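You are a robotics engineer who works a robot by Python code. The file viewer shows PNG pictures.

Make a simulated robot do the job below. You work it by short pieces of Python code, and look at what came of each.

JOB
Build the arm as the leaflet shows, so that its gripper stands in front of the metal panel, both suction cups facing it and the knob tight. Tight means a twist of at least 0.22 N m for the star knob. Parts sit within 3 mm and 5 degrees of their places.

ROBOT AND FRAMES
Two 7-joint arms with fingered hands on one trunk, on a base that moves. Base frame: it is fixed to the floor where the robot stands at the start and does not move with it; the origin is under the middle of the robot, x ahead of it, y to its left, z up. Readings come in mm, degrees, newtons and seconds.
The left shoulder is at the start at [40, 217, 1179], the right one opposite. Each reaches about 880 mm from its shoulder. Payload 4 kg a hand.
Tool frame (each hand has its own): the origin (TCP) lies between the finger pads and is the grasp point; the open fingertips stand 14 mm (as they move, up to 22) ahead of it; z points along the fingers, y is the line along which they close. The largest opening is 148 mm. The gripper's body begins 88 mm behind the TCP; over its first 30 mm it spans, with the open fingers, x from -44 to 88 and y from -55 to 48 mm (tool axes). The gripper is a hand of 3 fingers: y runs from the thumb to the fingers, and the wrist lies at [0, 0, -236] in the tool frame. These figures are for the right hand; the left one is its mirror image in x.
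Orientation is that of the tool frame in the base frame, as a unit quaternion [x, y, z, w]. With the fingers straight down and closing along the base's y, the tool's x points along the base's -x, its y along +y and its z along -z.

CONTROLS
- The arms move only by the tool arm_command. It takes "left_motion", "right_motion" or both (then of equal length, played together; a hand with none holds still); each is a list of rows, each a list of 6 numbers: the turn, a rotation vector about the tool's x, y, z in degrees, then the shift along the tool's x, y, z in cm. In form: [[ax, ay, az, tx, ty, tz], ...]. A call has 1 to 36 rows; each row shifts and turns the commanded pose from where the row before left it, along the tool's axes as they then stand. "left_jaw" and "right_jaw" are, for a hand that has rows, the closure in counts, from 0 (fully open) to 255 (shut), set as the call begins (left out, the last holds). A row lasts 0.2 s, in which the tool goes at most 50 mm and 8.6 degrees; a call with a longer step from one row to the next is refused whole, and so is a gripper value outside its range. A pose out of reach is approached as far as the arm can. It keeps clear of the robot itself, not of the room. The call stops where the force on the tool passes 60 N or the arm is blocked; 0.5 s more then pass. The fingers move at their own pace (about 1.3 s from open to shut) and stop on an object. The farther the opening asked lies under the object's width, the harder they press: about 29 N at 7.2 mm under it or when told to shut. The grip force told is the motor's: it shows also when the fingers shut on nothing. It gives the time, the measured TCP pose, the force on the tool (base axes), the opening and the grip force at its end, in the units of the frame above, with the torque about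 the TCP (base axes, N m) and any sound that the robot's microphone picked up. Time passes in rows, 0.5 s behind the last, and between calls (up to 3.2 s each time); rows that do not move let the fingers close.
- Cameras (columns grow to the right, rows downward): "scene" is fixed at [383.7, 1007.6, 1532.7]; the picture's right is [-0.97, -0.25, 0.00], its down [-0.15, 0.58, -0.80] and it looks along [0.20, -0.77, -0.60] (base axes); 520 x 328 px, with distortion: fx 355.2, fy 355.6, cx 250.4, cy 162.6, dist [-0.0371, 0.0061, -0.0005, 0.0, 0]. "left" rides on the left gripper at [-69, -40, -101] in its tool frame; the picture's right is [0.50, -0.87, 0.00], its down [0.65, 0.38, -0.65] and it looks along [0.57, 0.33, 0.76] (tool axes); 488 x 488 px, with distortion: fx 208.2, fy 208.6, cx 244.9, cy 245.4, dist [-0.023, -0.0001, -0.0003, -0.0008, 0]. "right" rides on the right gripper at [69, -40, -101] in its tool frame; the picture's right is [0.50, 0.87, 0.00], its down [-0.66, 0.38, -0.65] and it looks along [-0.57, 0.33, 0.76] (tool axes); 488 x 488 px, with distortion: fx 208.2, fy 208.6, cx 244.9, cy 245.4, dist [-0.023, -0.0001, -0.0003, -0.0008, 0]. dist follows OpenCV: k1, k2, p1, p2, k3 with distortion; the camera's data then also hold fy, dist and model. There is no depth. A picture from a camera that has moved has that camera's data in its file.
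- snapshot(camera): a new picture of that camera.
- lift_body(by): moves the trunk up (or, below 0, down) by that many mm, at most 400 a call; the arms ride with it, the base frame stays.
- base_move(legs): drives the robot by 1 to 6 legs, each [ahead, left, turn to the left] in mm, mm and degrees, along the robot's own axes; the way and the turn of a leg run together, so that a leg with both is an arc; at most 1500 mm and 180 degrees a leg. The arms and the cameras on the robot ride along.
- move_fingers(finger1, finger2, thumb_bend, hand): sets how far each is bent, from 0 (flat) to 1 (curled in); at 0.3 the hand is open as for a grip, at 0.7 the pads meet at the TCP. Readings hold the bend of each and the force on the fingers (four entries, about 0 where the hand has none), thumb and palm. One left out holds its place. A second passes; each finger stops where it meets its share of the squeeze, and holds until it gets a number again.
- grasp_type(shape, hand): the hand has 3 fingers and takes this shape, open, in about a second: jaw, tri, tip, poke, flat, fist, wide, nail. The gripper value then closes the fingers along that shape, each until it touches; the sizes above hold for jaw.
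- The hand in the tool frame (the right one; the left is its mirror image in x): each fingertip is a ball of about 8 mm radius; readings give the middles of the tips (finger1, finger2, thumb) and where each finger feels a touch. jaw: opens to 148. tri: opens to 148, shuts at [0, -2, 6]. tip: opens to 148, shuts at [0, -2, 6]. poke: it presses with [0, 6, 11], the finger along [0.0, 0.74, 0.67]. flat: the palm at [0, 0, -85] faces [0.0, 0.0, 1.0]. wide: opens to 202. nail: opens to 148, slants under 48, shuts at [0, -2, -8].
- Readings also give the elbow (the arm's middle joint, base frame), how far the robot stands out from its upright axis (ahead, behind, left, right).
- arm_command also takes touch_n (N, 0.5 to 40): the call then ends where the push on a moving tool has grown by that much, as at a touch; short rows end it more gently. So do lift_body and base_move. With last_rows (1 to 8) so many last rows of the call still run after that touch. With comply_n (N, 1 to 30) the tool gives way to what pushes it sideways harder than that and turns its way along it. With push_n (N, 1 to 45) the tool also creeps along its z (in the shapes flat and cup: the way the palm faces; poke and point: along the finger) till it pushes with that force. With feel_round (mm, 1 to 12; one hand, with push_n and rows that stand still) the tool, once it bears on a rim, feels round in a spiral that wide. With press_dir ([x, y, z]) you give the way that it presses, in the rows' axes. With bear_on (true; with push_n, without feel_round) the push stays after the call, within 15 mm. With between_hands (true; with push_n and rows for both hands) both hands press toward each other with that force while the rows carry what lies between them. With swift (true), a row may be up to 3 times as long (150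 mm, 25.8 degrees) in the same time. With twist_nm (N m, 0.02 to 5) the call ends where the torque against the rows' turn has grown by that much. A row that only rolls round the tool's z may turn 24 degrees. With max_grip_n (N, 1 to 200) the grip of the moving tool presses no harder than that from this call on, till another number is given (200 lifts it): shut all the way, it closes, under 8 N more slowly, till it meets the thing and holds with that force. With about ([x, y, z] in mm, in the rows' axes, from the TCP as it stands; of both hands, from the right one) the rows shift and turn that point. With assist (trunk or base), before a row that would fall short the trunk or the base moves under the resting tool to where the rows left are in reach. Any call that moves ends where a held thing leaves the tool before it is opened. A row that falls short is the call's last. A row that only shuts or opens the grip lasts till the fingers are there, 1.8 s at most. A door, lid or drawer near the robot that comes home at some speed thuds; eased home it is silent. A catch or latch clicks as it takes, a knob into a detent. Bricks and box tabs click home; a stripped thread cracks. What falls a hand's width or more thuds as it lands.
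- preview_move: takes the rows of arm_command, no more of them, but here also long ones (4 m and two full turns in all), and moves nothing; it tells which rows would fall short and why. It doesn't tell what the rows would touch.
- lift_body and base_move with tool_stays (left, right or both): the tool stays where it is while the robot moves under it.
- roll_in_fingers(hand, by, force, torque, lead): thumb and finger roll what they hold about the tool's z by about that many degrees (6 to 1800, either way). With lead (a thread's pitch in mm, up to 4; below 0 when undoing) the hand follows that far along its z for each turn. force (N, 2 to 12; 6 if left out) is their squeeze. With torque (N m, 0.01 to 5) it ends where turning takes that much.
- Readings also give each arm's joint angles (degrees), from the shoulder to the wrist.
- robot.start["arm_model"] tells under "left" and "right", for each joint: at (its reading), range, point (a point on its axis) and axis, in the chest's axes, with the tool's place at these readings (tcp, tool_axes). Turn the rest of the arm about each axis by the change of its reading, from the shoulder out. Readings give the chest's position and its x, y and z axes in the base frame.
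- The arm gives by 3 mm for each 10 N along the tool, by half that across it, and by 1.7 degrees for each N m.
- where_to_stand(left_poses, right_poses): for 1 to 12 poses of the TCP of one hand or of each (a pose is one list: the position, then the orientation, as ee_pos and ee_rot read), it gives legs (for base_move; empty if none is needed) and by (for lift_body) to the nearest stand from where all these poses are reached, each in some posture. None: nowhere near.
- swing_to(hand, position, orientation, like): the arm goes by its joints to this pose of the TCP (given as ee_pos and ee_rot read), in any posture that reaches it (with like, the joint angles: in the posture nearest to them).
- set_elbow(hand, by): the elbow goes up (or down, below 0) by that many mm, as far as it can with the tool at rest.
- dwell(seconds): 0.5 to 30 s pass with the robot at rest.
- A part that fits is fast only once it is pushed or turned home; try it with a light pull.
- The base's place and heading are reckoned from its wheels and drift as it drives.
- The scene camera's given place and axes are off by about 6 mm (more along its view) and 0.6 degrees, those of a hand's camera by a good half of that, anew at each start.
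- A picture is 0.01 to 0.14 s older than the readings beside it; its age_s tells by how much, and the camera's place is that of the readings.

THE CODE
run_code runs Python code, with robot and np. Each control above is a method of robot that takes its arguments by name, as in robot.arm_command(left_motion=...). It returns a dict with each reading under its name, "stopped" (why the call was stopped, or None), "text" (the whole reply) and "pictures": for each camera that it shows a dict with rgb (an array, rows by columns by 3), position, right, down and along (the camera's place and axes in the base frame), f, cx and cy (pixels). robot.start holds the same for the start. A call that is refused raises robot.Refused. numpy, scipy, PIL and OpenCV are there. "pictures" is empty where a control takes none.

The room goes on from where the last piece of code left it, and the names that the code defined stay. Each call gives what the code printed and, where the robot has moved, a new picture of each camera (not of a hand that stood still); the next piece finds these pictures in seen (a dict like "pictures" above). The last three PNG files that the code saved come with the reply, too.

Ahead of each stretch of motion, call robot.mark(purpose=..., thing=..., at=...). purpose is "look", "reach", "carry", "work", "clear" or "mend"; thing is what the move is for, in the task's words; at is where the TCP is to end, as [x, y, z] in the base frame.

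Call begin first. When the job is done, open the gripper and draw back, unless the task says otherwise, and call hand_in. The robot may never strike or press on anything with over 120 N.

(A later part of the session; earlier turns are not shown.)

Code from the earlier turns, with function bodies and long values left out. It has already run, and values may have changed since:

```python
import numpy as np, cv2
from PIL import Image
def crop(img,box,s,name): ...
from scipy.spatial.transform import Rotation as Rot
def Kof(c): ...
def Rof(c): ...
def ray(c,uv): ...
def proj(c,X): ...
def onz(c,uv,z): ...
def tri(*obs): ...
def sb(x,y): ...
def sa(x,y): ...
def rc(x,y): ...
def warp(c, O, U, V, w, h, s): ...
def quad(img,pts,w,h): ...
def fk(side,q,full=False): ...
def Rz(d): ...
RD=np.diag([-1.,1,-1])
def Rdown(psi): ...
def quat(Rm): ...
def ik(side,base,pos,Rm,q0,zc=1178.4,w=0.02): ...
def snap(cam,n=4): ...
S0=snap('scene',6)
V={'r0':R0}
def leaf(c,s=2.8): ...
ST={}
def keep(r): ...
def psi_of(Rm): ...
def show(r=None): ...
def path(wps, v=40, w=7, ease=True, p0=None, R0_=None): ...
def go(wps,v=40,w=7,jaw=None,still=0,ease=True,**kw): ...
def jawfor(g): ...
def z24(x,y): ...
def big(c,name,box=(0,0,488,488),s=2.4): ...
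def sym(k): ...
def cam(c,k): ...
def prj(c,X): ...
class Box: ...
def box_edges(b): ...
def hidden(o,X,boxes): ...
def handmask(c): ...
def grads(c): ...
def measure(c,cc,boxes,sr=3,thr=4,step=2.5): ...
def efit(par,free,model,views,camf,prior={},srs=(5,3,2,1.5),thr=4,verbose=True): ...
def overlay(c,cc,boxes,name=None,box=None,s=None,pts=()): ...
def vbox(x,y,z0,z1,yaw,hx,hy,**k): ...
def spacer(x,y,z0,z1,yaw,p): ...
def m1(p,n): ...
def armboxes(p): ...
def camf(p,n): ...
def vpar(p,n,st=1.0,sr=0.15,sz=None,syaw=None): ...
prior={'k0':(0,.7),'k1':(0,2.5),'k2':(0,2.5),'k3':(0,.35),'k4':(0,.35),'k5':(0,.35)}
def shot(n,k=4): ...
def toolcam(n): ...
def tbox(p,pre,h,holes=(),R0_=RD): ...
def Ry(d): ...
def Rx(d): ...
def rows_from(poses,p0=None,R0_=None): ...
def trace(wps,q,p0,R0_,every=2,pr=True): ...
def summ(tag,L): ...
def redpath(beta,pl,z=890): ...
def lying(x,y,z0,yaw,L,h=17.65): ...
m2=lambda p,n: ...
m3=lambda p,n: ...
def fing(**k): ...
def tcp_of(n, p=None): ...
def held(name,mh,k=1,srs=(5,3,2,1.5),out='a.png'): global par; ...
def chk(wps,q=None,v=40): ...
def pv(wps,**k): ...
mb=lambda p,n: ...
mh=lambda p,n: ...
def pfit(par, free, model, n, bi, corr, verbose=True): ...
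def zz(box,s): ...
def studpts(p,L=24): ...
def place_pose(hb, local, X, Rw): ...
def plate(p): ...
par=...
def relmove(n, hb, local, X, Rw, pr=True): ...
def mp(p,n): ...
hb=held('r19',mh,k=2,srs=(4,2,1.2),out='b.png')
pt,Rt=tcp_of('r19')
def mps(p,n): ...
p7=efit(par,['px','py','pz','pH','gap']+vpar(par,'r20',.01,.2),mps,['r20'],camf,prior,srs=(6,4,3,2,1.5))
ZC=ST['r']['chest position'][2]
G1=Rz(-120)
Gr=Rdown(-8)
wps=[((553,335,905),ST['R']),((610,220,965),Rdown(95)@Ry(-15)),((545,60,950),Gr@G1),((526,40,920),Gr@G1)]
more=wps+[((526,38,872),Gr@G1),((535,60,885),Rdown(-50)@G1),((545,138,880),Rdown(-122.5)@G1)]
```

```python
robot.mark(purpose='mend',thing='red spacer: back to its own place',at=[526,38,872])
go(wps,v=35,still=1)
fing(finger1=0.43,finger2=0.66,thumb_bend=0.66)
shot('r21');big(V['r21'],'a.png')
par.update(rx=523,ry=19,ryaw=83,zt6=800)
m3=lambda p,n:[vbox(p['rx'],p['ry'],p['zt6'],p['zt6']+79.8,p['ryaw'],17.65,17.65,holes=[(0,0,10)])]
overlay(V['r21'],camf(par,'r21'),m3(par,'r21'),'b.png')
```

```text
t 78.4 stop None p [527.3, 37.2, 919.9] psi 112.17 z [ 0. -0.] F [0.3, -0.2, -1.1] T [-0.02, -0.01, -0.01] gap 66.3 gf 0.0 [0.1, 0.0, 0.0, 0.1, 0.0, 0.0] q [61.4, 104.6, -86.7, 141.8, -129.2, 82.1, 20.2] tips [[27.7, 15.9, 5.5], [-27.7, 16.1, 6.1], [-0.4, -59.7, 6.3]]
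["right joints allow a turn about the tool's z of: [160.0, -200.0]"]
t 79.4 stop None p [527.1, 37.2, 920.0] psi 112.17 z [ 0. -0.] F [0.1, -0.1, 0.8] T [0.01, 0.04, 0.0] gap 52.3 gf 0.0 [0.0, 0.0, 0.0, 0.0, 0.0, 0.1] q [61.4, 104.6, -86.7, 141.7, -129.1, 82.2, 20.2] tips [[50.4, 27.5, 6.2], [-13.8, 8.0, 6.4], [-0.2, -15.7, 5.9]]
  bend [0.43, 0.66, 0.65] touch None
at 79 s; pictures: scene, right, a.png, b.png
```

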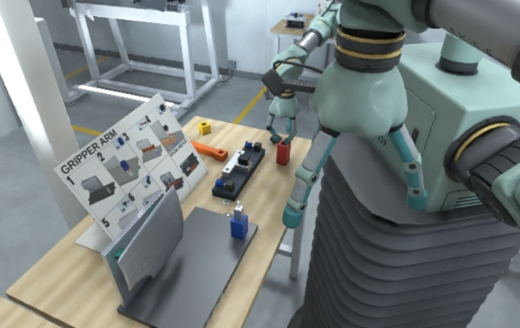

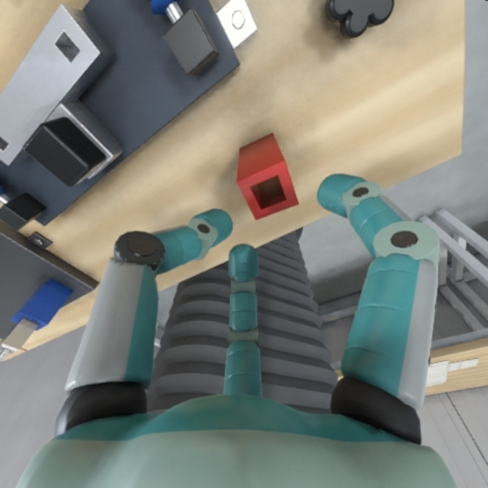

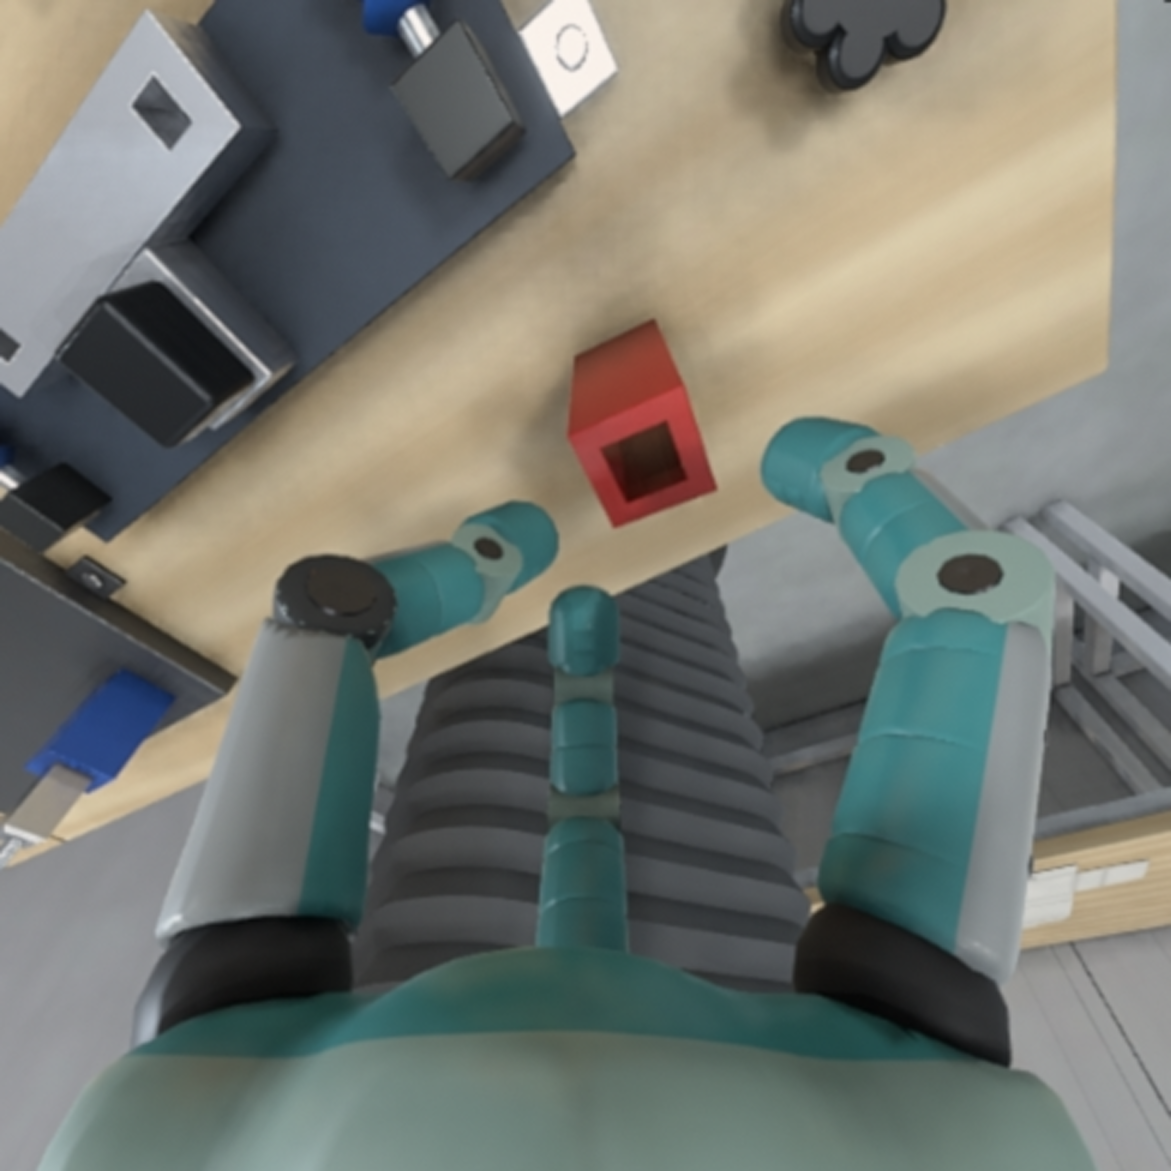

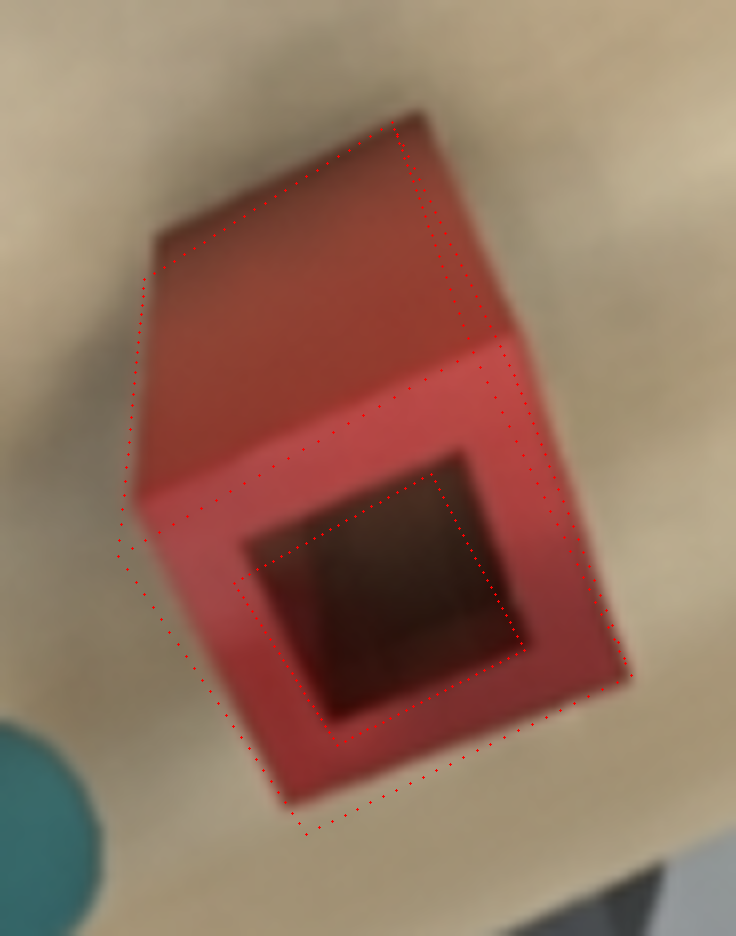

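```python
par.update(rx=526,ry=17.5,ryaw=79)
par=efit(par,['rx','ry','ryaw','zt6'],m3,['r21'],camf,prior,srs=(4,3,2,1.5))
overlay(V['r21'],camf(par,'r21'),m3(par,'r21'),'b.png')
pt,Rt=tcp_of('r21');off=ST['p']-pt;print(off)
u=Rz(par['ryaw'])[:,0]
pg=np.array([par['rx'],par['ry'],par['zt6']+80-13])+(17.65+3.2)*u+off
Gr=Rdown(par['ryaw']-90)
go([(pg+[0,0,30],Gr@G1),(pg,Gr@G1)],v=12,touch_n=3)
shot('r22');p7=efit(par,['rx','ry','ryaw','zt6'],m3,['r22'],camf,prior,srs=(4,3,2,1.5));overlay(V['r22'],camf(p7,'r22'),m3(p7,'r22'),'a.png')
pt,Rt=tcp_of('r22');print('centre in grip frame',(Rt@G1.T).T@(m3(p7,'')[0].c-pt))
```

```text
rx=525.02(0.11)  ry=16.69(0.06)  ryaw=76.44(0.20)  zt6=801.59(0.25)
{'r21': (132, 0.15)}
[ 0.45 -1.8  -1.56]
t 82.1 stop None p [530.4, 36.5, 866.5] psi 106.58 z [0.05 0.25] F [-1.2, 0.1, -0.5] T [0.0, 0.03, 0.01] gap 51.6 gf 0.0 [0.1, 0.0, 0.0, 0.0, 0.0, 0.1] q [57.8, 99.5, -94.8, 137.0, -135.4, 72.7, 32.5] tips [[50.3, 28.7, 5.8], [-13.8, 8.0, 6.4], [-0.2, -15.7, 5.9]]
["right joints allow a turn about the tool's z of: [140.0, -210.0]"]
rx=525.42(0.09)  ry=16.25(0.05)  ryaw=75.95(0.13)  zt6=801.37(0.13)
{'r22': (171, 0.2)}
centre in grip frame [  0.69 -23.16  25.6 ]
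at 82 s; pictures: scene, right, b.png, a.png
```

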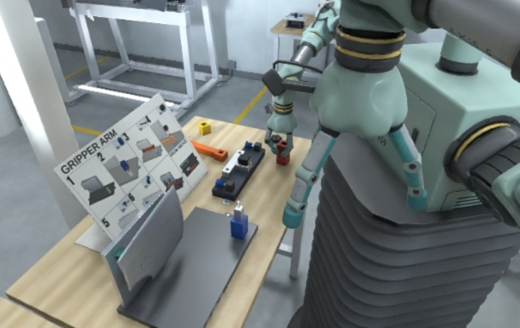

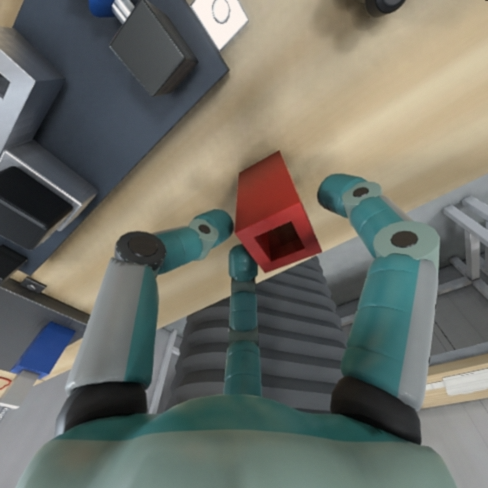

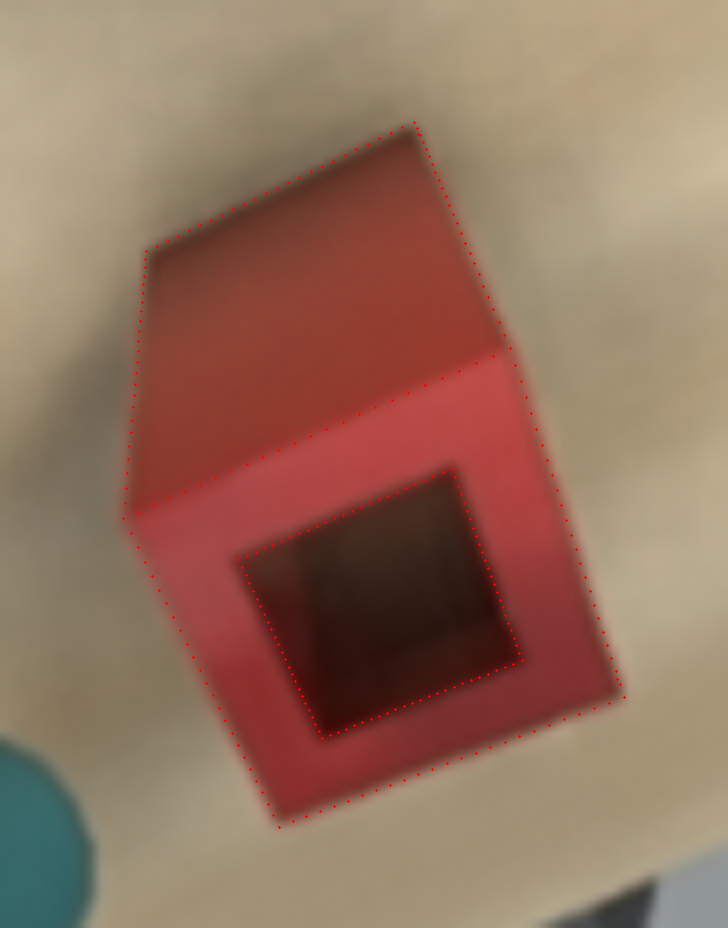

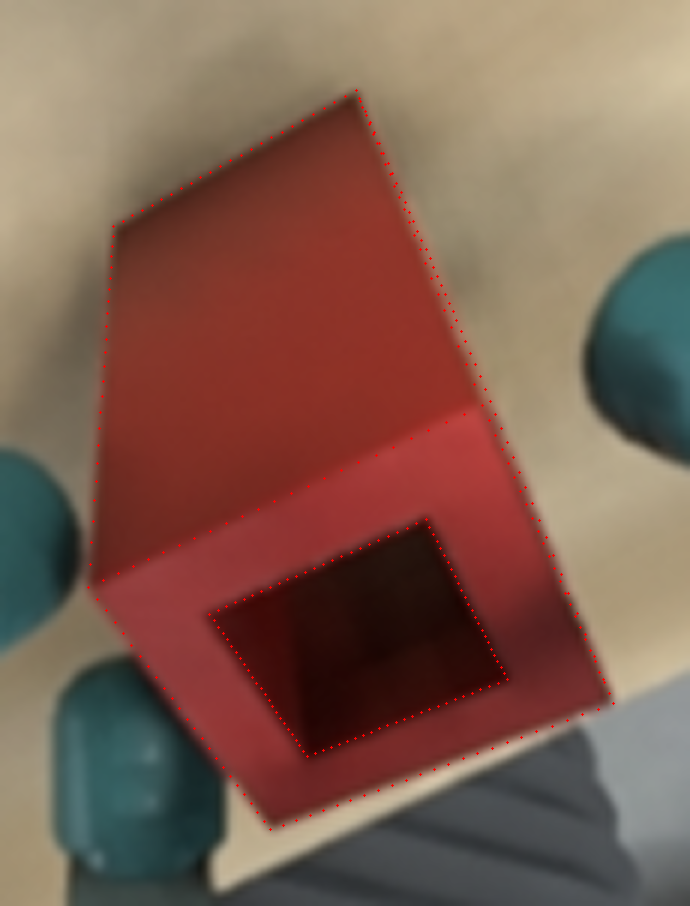

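```python
go([(ST['p']-5.5*u,ST['R'])],v=4)
fing(finger1=0.63,finger2=0.665,thumb_bend=0.665)
go([(ST['p']+[0,0,10],ST['R'])],v=8,still=2);print(ST['r'].get('right_touch'),ST['r'].get('right_mean force'))
RB=(Rt.T@m3(p7,'')[0].R);c0=G1.T@np.array([0.5,-15.5,26])
par.update(hx=c0[0],hy=c0[1],hz=c0[2],hrx=0,hry=0,hrz=0)
mh=lambda p,n:[tbox(p,'h',(17.65,17.65,39.9),[(0,0,10)],RB)]
hb=held('r23',mh,k=2,srs=(5,3,2,1.2));pt,Rt=tcp_of('r23');print(G1@hb.c,'axis',Rt@hb.R[:,2],'bottom',pt+Rt@(hb.c-39.9*hb.R[:,2]))
```

```text
t 82.7 stop None p [528.5, 32.9, 866.4] psi 106.67 z [0.04 0.25] F [0.0, 0.2, -0.6] T [-0.01, -0.01, 0.01] gap 51.6 gf 0.1 [0.0, 0.0, 0.0, 0.0, 0.1, 0.0] q [57.7, 100.4, -94.9, 136.9, -135.0, 72.0, 31.7] tips [[50.3, 28.7, 5.8], [-13.8, 8.0, 6.4], [-0.2, -15.7, 5.9]]
["right joints allow a turn about the tool's z of: [140.0, -210.0]"]
t 84.2 stop None p [528.1, 34.4, 867.9] psi 106.51 z [0.07 0.09] F [0.8, -0.3, 1.5] T [-0.08, 0.02, -0.04] gap 33.7 gf 10.0 [10.4, 5.7, 0.0, 0.1, 4.9, 0.0] q [57.7, 100.4, -94.7, 137.1, -135.0, 72.4, 31.8] tips [[33.8, 19.9, 8.5], [-13.8, 8.0, 6.4], [0.3, -14.7, 7.0]]
  bend [0.52, 0.65, 0.67] touch [[28.8, 18.3, 9.0], [-8.6, 11.1, 6.2], [4.4, -11.5, 6.6]]
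t 85.1 stop None p [527.6, 31.6, 876.0] psi 106.67 z [0.02 0.41] F [0.0, 0.0, -2.4] T [0.02, 0.03, 0.03] gap 34.1 gf 9.8 [9.7, 4.8, 0.1, 0.0, 4.8, 0.0] q [58.0, 101.6, -93.5, 137.8, -133.7, 73.2, 30.3] tips [[35.0, 20.5, 9.0], [-13.4, 9.6, 6.0], [-0.4, -13.7, 6.1]]
["right joints allow a turn about the tool's z of: [150.0, -210.0]"]
[[30.3, 16.4, 8.3], [-7.5, 12.0, 7.0], [4.7, -12.0, 7.9]] [-0.15, 0.21, -1.63]
hx=13.17(0.09)  hy=8.60(0.09)  hz=27.85(0.20)  hrx=0.60(0.08)  hry=-2.35(0.09)  hrz=-1.69(0.17)
{'r23t': (125, 0.14)}
[  0.86 -15.71  27.85] axis [ 0.   -0.04  1.  ] bottom [523.67  19.51 810.21]
at 85 s; pictures: scene, right, a.png
```

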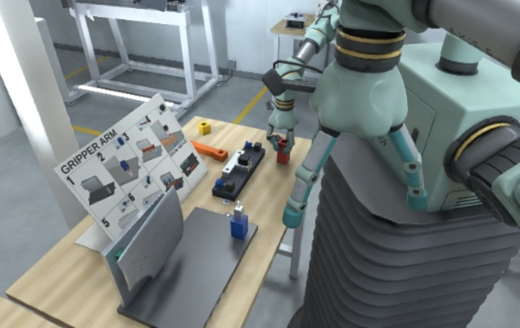

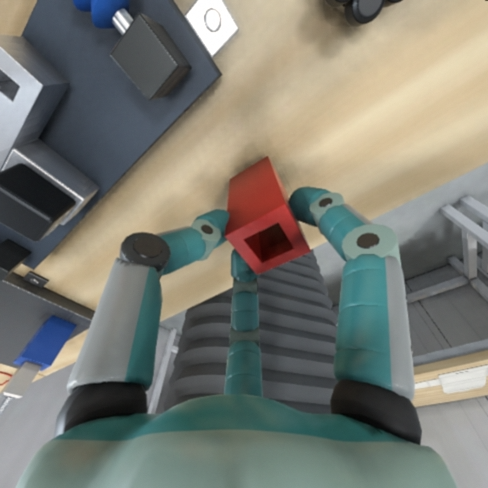

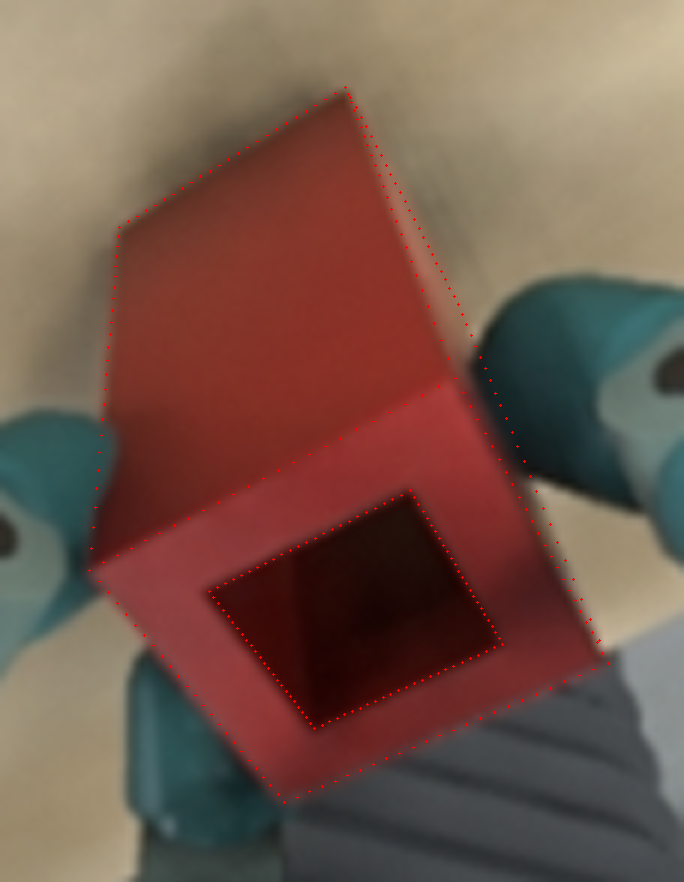

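```python
pq,Rq=relmove('r23',hb,(0,0,-39.9),(531,147,808),Rz(-32.5))
wps=[((540,80,882),Rdown(52)),(pq,Rq)]
pv(path(wps));go(wps,v=30,w=7.5)
go([(ST['p']+[0,0,-13],ST['R'])],v=3,touch_n=3,ease=False,still=0)
keep(robot.dwell(seconds=0.5));print(ST['r']['right_mean force'],ST['p'])
```

```text
now [523.67  19.51 810.21] want [531. 147. 808.] turn [  -1.84    2.3  -110.3 ]
every row is in reach
t 89.0 stop None p [545.2, 137.9, 873.7] psi -4.13 z [-1.93  0.41] F [-0.1, 0.1, -2.5] T [0.0, -0.04, -0.01] gap 34.1 gf 9.3 [9.7, 4.8, 0.0, 0.0, 4.7, 0.0] q [58.7, 82.0, -86.2, 138.9, -138.5, 89.9, 152.4] tips [[35.0, 20.5, 9.0], [-13.4, 9.6, 6.0], [-0.4, -13.7, 6.1]]
["right joints allow a turn about the tool's z of: [20.0, -330.0]"]
t 90.3 stop stopped in row 4 (right hand): the force on the tool changed by as much as was asked; the commanded pose now lies on the row's line, as far along as the tool got p [545.2, 137.6, 867.3] psi -3.90 z [-2.05  0.53] F [-0.5, -0.1, 0.5] T [0.02, 0.02, 0.01] gap 33.9 gf 9.6 [9.9, 5.0, 0.0, 0.0, 5.2, 0.0] q [63.3, 81.6, -92.2, 138.4, -138.5, 88.1, 153.6] tips [[35.0, 20.5, 9.0], [-13.4, 9.6, 6.0], [0.4, -15.4, 6.2]]
["right joints allow a turn about the tool's z of: [20.0, -330.0]", "stopped in row 4 (right hand): the force on the tool changed by as much as was asked; the commanded pose now lies on the row's line, as far along as the tool got"]
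[0.24, 0.21, -1.23] [546.3 136.  867.9]
at 91 s; pictures: scene, right
```

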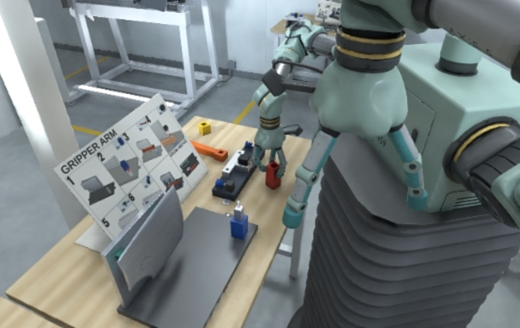

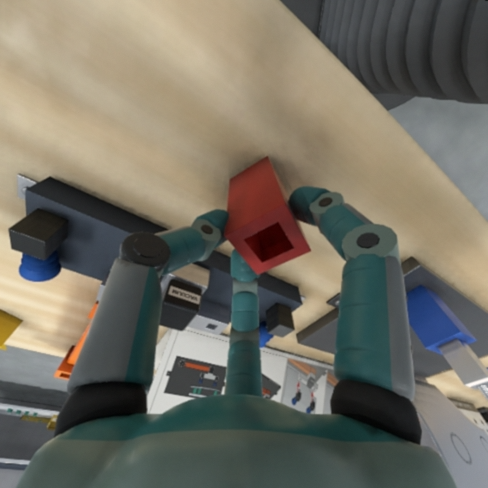

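```python
robot.mark(purpose='mend',thing='red spacer: let go of it',at=[550,130,920])
fing(finger1=0.43,finger2=0.59,thumb_bend=0.59)
robot.mark(purpose='reach',thing='orange arm',at=[843,31,821])
wps=[((553,133,915),Rdown(-2)),((690,60,945),Rdown(75)),((800,25,915),Rdown(150)),((841,26,885),Rdown(166.4))]
chk(wps);pv(path(wps,35,8))
pp=path(wps,35,8);k=2
r=keep(robot.arm_command(right_motion=rows_from(pp)+[[0]*6]));show()
shot('r24');big(V['r24'],'a.png')
s=snap('scene',4);Image.fromarray(np.hstack([cv2.resize(x['rgb'][140:210,240:310],None,fx=8,fy=8,interpolation=cv2.INTER_CUBIC) for x in (S0,s)])).save('c.png')
```

```text
t 91.9 stop None p [546.2, 135.8, 867.9] psi -4.01 z [-1.72  0.06] F [0.7, -0.1, 0.3] T [0.03, 0.0, 0.02] gap 61.4 gf 0.0 [0.0, 0.1, 0.0, 0.1, 0.0, 0.0] q [63.2, 81.5, -92.1, 138.6, -139.0, 88.9, 153.7] tips [[49.9, 28.7, 6.6], [-24.6, 14.9, 5.5], [0.3, -29.4, 6.1]]
  bend [0.43, 0.59, 0.59] touch None
 end [  78.   65.  -93.   62. -115.   90.  -81.    0.  580.  -48. 1189.] min|j6| 90.0 maxj4 141.0 j5 -137.0 maxj2 87.0 err 0.0 step 10.0
every row is in reach
t 98.1 stop None p [840.9, 28.3, 883.5] psi 166.11 z [-0.44  0.17] F [0.0, 0.8, 0.2] T [-0.03, 0.02, 0.01] gap 61.4 gf 0.2 [0.0, 0.0, 0.0, 0.0, 0.0, 0.0] q [75.4, 65.8, -88.9, 63.1, -116.6, 91.3, -80.5] tips [[49.9, 28.7, 6.6], [-24.6, 14.9, 5.5], [0.3, -29.4, 6.1]]
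["right joints allow a turn about the tool's z of: [260.0, -90.0]"]
at 98 s; pictures: scene, right, a.png, c.png
```

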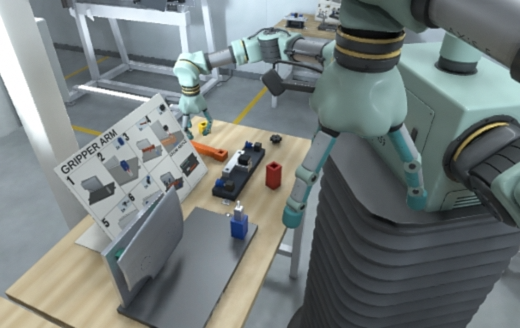

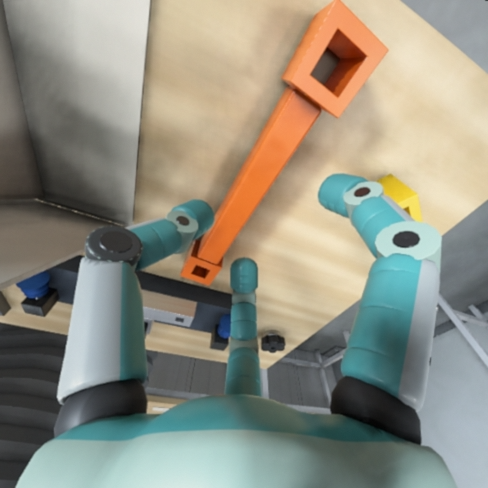

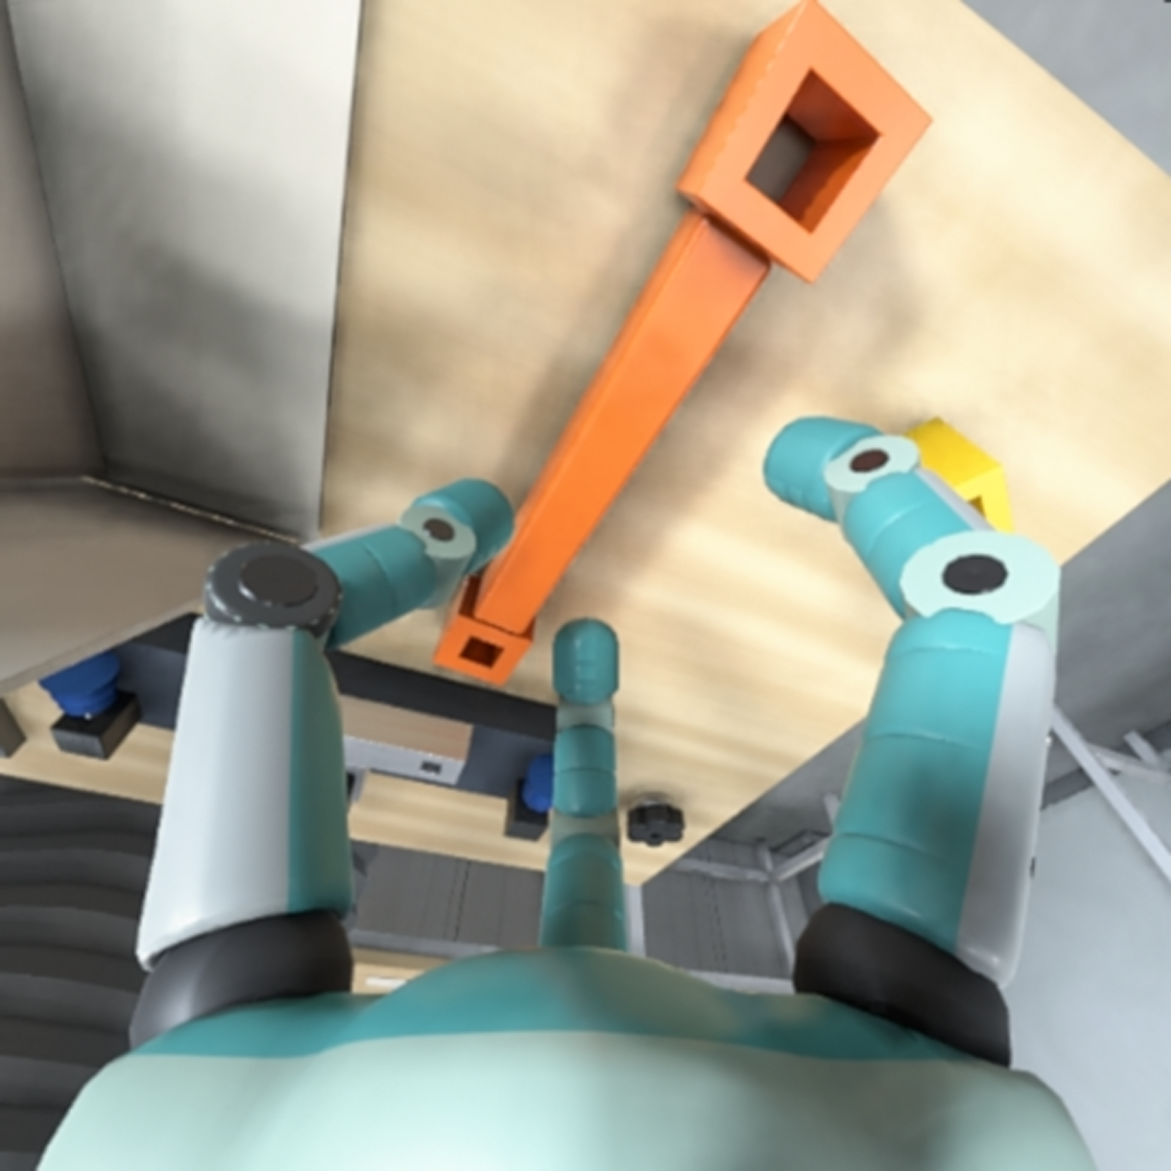

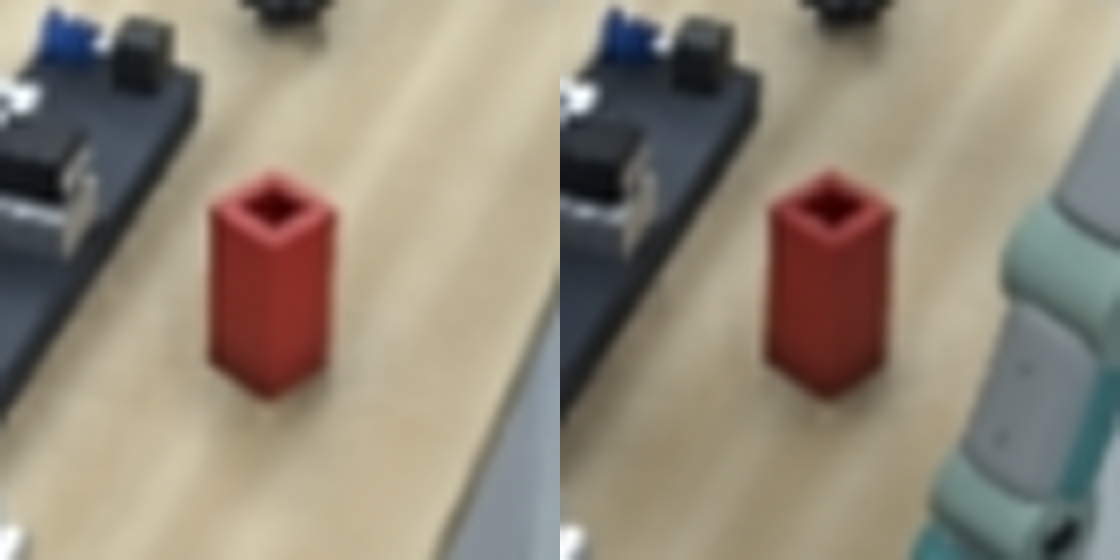

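```python
par.update(az2=841,aL=199.5,ax=742,ay=50,ahole2=10,ah2=17.7,zt=801,az=828,bz1=827,bz0=802)
ma=lambda p,n:armboxes(p)
VP=vpar(par,'r2',1.5)+vpar(par,'r3',1.5)+vpar(par,'r4',1.5)+vpar(par,'r24',.01)
p7=efit(par,['ax','ay','ayaw'],ma,['r24'],camf,prior,srs=(8,6,4,3))
par.update({k:p7[k] for k in ['ax','ay','ayaw']})
for n in ['r2','r3','r4']:
    for i in range(6): par[n+'_%d'%i]=0
    p7=efit(par,[n+'_%d'%i for i in range(3)],ma,[n],camf,{},srs=(6,4,3));par.update({k:p7[k] for k in [n+'_%d'%i for i in range(3)]})
par=efit(par,['zt','ax','ay','ayaw','az','ah','ah2','ahole','ahole2','bh','aL','bz1','az2','bz0']+VP,ma,['r2','r3','r4','r24'],camf,prior,srs=(3,2,1.5))
overlay(V['r24'],camf(par,'r24'),ma(par,''),'a.png')
```

```text
ax=740.16(0.05)  ay=51.55(0.10)  ayaw=-13.47(0.03)
{'r24': (276, 0.6)}
r2_0=-2.50(0.38)  r2_1=-0.23(0.47)  r2_2=0.33(1.43)
{'r2': (105, 0.25)}
r3_0=-1.70(0.17)  r3_1=3.91(0.67)  r3_2=-1.92(0.65)
{'r3': (107, 0.16)}
r4_0=-0.90(0.12)  r4_1=1.07(0.59)  r4_2=-1.49(0.41)
{'r4': (105, 0.2)}
zt=803.36(0.78)  ax=741.35(0.63)  ay=51.55(0.39)  ayaw=-13.41(0.10)  az=830.36(0.69)  ah=17.56(0.08)  ah2=17.67(0.10)  ahole=7.81(0.11)  ahole2=10.16(0.06)  bh=11.07(0.08)  aL=198.02(0.72)  bz1=829.53(0.69)  az2=843.02(0.68)  bz0=803.89(0.78)  r2_0=-0.66(0.93)  r2_1=-0.10(0.68)  r2_2=1.21(1.24)  r2_3=-0.02(0.09)  r2_4=0.02(0.09)  r2_5=0.13(0.11)  r3_0=-0.20(0.64)  r3_1=2.21(1.06)  r3_2=1.75(0.93)  r3_3=0.03(0.11)  r3_4=0.03(0.09)  r3_5=-0.01(0.09)  r4_0=0.19(0.70)  r4_1=0.57(0.87)  r4_2=1.02(0.74)  r4_3=0.04(0.11)  r4_4=0.09(0.13)  r4_5=-0.10(0.14)  r24_0=0.00(0.01)  r24_1=-0.00(0.01)  r24_2=-0.00(0.01)  r24_3=-0.02(0.08)  r24_4=-0.02(0.09)  r24_5=0.05(0.09)
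{'r2': (107, 0.2), 'r3': (104, 0.12), 'r4': (101, 0.17), 'r24': (270, 0.23)}
at 98 s; pictures: a.png
```

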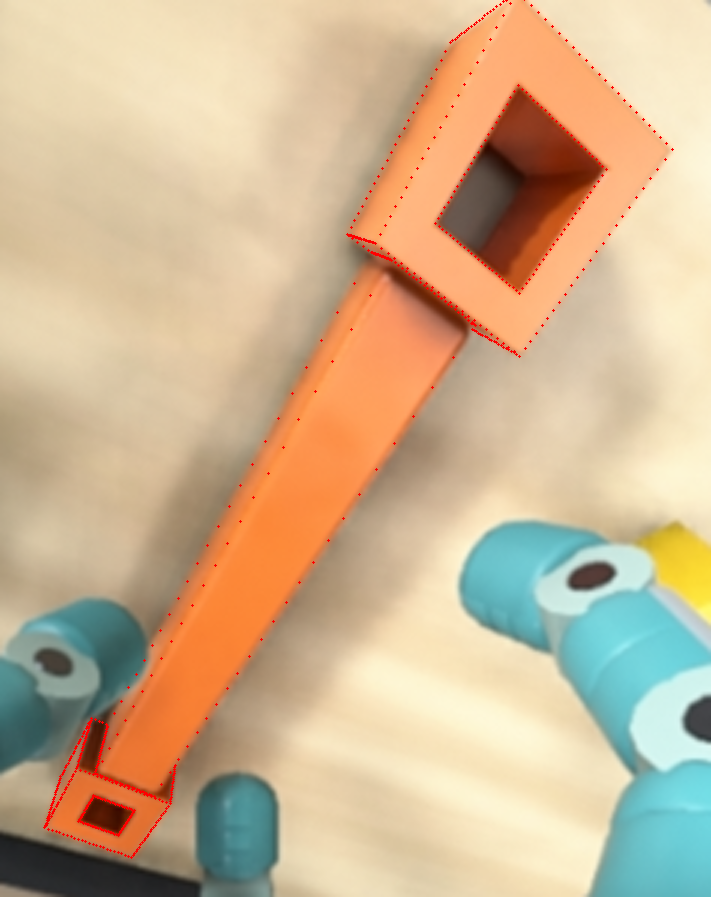

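```python
def armlocal(c,Rm):
    # frame: origin at the big hole's lower rim, x from the small hole to the big one, z up
    f=lambda x,z0,z1,hx,hy,**k:Box(c+Rm@np.array([x,0,(z0+z1)/2]),Rm,(hx,hy,(z1-z0)/2),**k)
    return [f(0,0,40,17.8,17.8,holes=[(0,0,10.28)]),f(-200,0,27.3,17.8,17.8,holes=[(0,0,7.9)]),f(-100,.5,26.4,82.2,11.15)]
ma=lambda p,n:armlocal(np.array([p['Ax'],p['Ay'],p['Az']]),Rz(p['ayaw']))
par.update(Ax=934.5,Ay=5.6,Az=801.5)
par=efit(par,['Ax','Ay','Az','ayaw'],ma,['r24'],camf,prior,srs=(3,2,1.5))
A=np.array([par['Ax'],par['Ay'],par['Az']]);u=Rz(par['ayaw'])[:,0];Rg=Rdown(par['ayaw']+180)
pt,Rt=tcp_of('r24');print(ST['p']-pt)
pg=A-93*u+[0,0,20.5]+5.2*Rg[:,1];print(pg)
go([(pg+[0,0,25],Rg),(pg,Rg)],v=14,jaw=jawfor(60),touch_n=4)
shot('r25');p7=efit(par,['Ax','Ay','Az','ayaw'],ma,['r25'],camf,prior,srs=(5,3,2,1.5));overlay(V['r25'],camf(p7,'r25'),ma(p7,''),'a.png')
pt,Rt=tcp_of('r25');print('hole in tool',Rt.T@(np.array([p7['Ax'],p7['Ay'],p7['Az']])-pt))
```

```text
Ax=934.13(0.03)  Ay=5.18(0.04)  Az=801.68(0.10)  ayaw=-13.41(0.03)
{'r24': (285, 0.27)}
[ 1.24 -1.61 -1.2 ]
[842.46  21.69 822.18]
t 101.0 stop None p [843.9, 20.6, 822.9] psi 166.79 z [-0.01 -0.11] F [0.1, 0.3, -0.4] T [0.01, -0.01, -0.01] gap 58.6 gf 0.1 [0.0, 0.1, 0.1, 0.0, 0.0, 0.0] q [67.5, 62.0, -87.4, 55.7, -112.7, 82.6, -81.5] tips [[33.6, 18.5, 5.5], [-33.2, 19.4, 6.1], [-0.3, -37.7, 5.5]]
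["right joints allow a turn about the tool's z of: [260.0, -90.0]"]
Ax=934.13(0.02)  Ay=4.16(0.03)  Az=800.77(0.06)  ayaw=-13.37(0.02)
{'r25': (304, 0.33)}
hole in tool [93.48 -3.45 22.5 ]
at 101 s; pictures: scene, right, a.png
```

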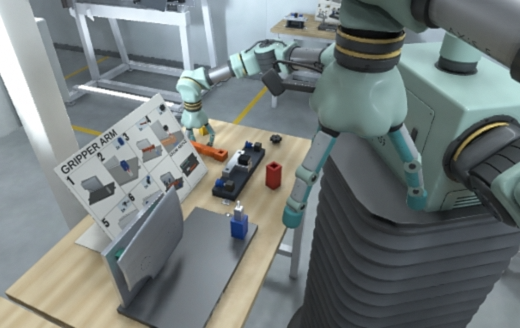

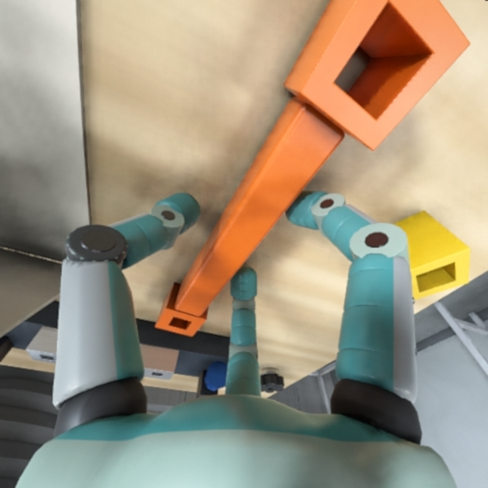

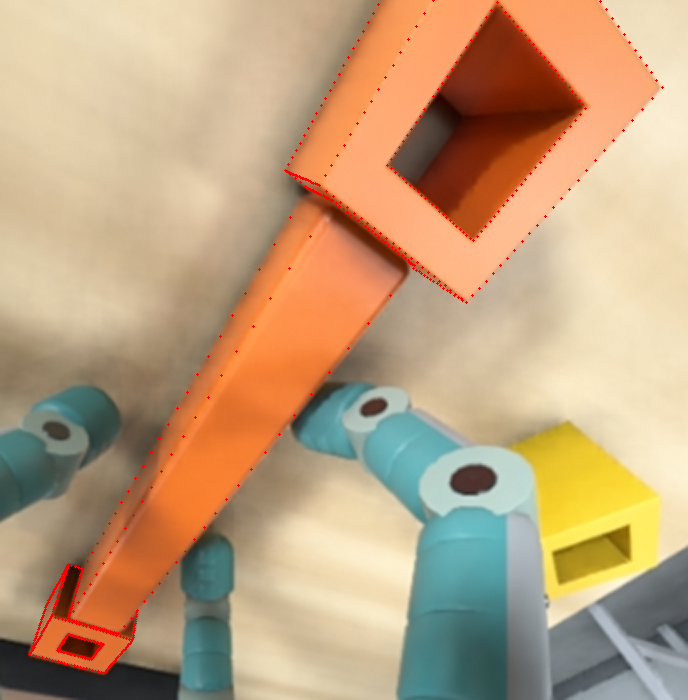

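```python
r=keep(robot.arm_command(right_motion=[[0,0,0,0,0,.15],[0]*6,[0]*6,[0]*6],right_jaw=255));show();print(r.get('right_touch'),r['right_bend'])
robot.mark(purpose='carry',thing='orange arm onto the post',at=[578,482,897])
go([(ST['p']+[0,0,16],ST['R'])],v=8,still=3);print(ST['r'].get('right_touch'),ST['r'].get('right_mean force'))
def tpose(p,R0_=RD): return np.array([p['hx'],p['hy'],p['hz']]),Rot.from_rotvec(np.radians([p['hrx'],p['hry'],p['hrz']])).as_matrix()@R0_
RA=np.diag([1.,-1,-1])
mh=lambda p,n:armlocal(*tpose(p,RA))
par.update(hx=93.5,hy=-4,hz=21.5,hrx=0,hry=0,hrz=0)
held('r26',mh,k=1,srs=(8,5,3,2,1.5))
keep(robot.dwell(seconds=1.5));show()
held('r27',mh,k=2,srs=(3,2,1.5),out='b.png')
```

```text
t 102.3 stop None p [841.9, 20.8, 822.3] psi 166.67 z [-0.01 -0.11] F [0.6, -1.8, 0.1] T [-0.01, 0.01, -0.03] gap 32.0 gf 0.0 [1.9, 0.0, 0.1, 0.0, 0.8, 0.0] q [67.3, 62.0, -87.3, 55.6, -112.7, 82.3, -81.5] tips [[19.5, 13.4, 7.3], [-23.1, 14.8, 6.5], [0.2, -23.6, 5.7]]
["right joints allow a turn about the tool's z of: [260.0, -90.0]"]
[[19.5, 6.9, 7.3], None, [-0.5, -18.0, 6.0]] [0.61, 0.6, 0.61]
t 104.3 stop None p [842.9, 21.8, 835.4] psi 166.67 z [-0.03 -0.23] F [0.0, -0.3, -2.9] T [-0.03, 0.03, -0.01] gap 27.6 gf 28.7 [30.4, 0.1, 0.0, 0.0, 31.9, 0.0] q [69.2, 63.2, -87.8, 57.9, -113.8, 84.3, -81.0] tips [[2.1, 8.9, 1.7], [-8.9, 7.9, -0.5], [0.3, -25.2, 5.1]]
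["right joints allow a turn about the tool's z of: [260.0, -90.0]"]
[[-0.5, 5.2, 3.9], None, [-0.2, -20.9, 4.9]] [-0.12, 0.04, -2.86]
hx=93.57(0.08)  hy=-3.99(0.20)  hz=11.92(0.22)  hrx=-4.47(0.25)  hry=2.88(0.10)  hrz=1.77(0.07)
{'r26t': (85, 0.67)}
t 105.8 stop None p [842.8, 21.9, 835.3] psi 166.67 z [-0.03 -0.23] F [-0.1, -0.7, -2.9] T [-0.04, 0.02, -0.02] gap 26.5 gf 28.9 [32.8, 13.2, 0.0, 0.0, 34.0, 0.0] q [69.2, 63.2, -87.8, 57.9, -113.8, 84.3, -81.0] tips [[9.4, 5.9, 6.1], [-0.6, 7.9, -2.9], [-0.8, -25.9, 5.2]]
hx=93.42(0.06)  hy=-3.36(0.16)  hz=11.60(0.28)  hrx=-5.68(0.23)  hry=2.36(0.10)  hrz=2.33(0.05)
{'r27t': (63, 0.6)}
at 106 s; pictures: scene, right, a.png, b.png
```

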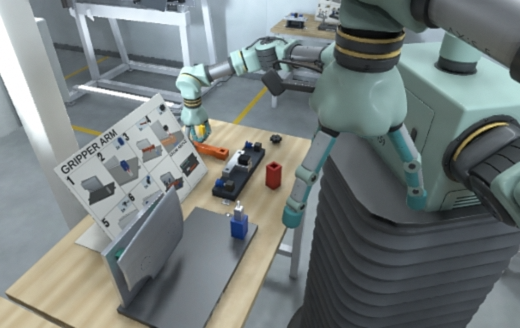

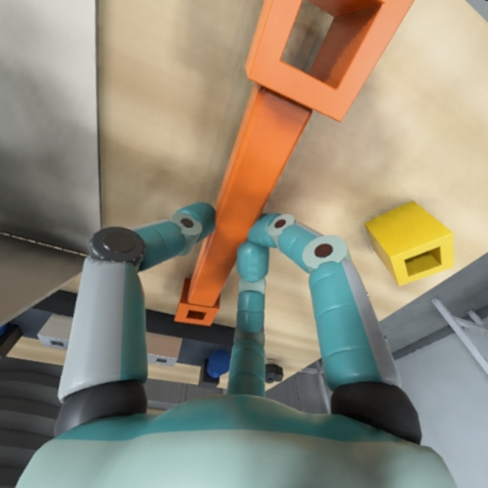

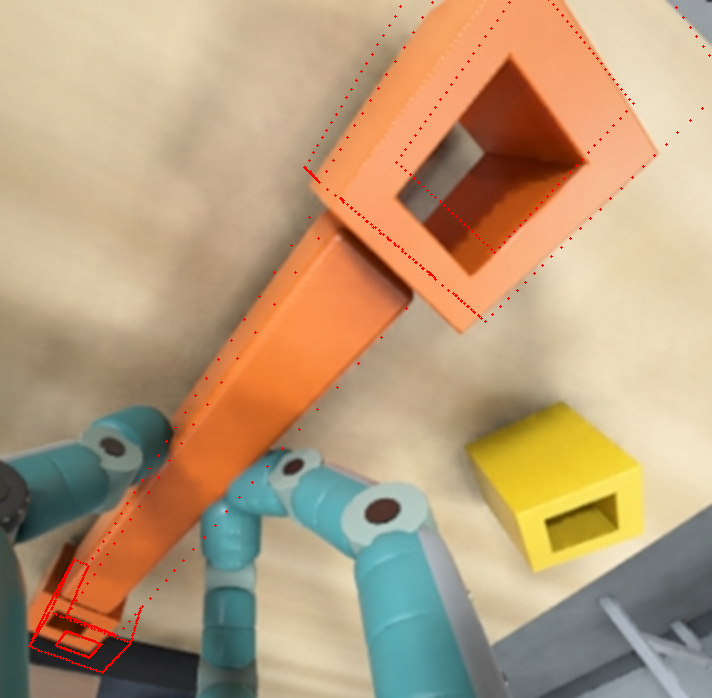

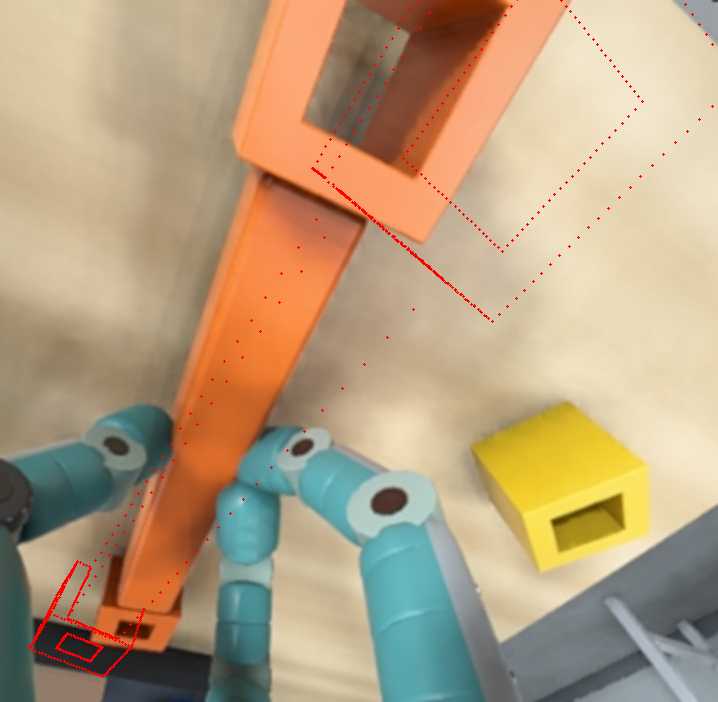

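```python
robot.mark(purpose='mend',thing='orange arm: set down and grip anew',at=[843,22,822])
go([(ST['p']+[0,0,-16],ST['R'])],v=3,touch_n=4,ease=False);print(ST['r'].get('right_touch'))
keep(robot.dwell(seconds=0.5));print(ST['r']['right_mean force'],ST['p'])
shot('r28',2);big(V['r28'],'a.png')
```

```text
t 107.3 stop stopped in row 5 (right hand): the force on the tool changed by as much as was asked; the commanded pose now lies on the row's line, as far along as the tool got p [843.0, 20.0, 829.7] psi 166.79 z [ 0.1  -0.13] F [0.5, -0.6, -1.6] T [-0.04, 0.09, 0.0] gap 26.4 gf 29.0 [31.8, 15.9, 0.1, 0.0, 34.5, 0.0] q [68.2, 62.9, -87.5, 57.4, -113.3, 83.1, -80.8] tips [[10.7, 5.4, 6.0], [2.5, 8.4, -3.7], [-0.8, -25.9, 5.2]]
["right joints allow a turn about the tool's z of: [260.0, -90.0]", "stopped in row 5 (right hand): the force on the tool changed by as much as was asked; the commanded pose now lies on the row's line, as far along as the tool got"]
[[9.2, 2.2, 4.6], [5.1, 5.2, 2.3], [0.9, -21.9, 6.3]]
[0.34, 0.42, -1.9] [841.2  19.3 829.5]
at 108 s; pictures: scene, right, a.png
```

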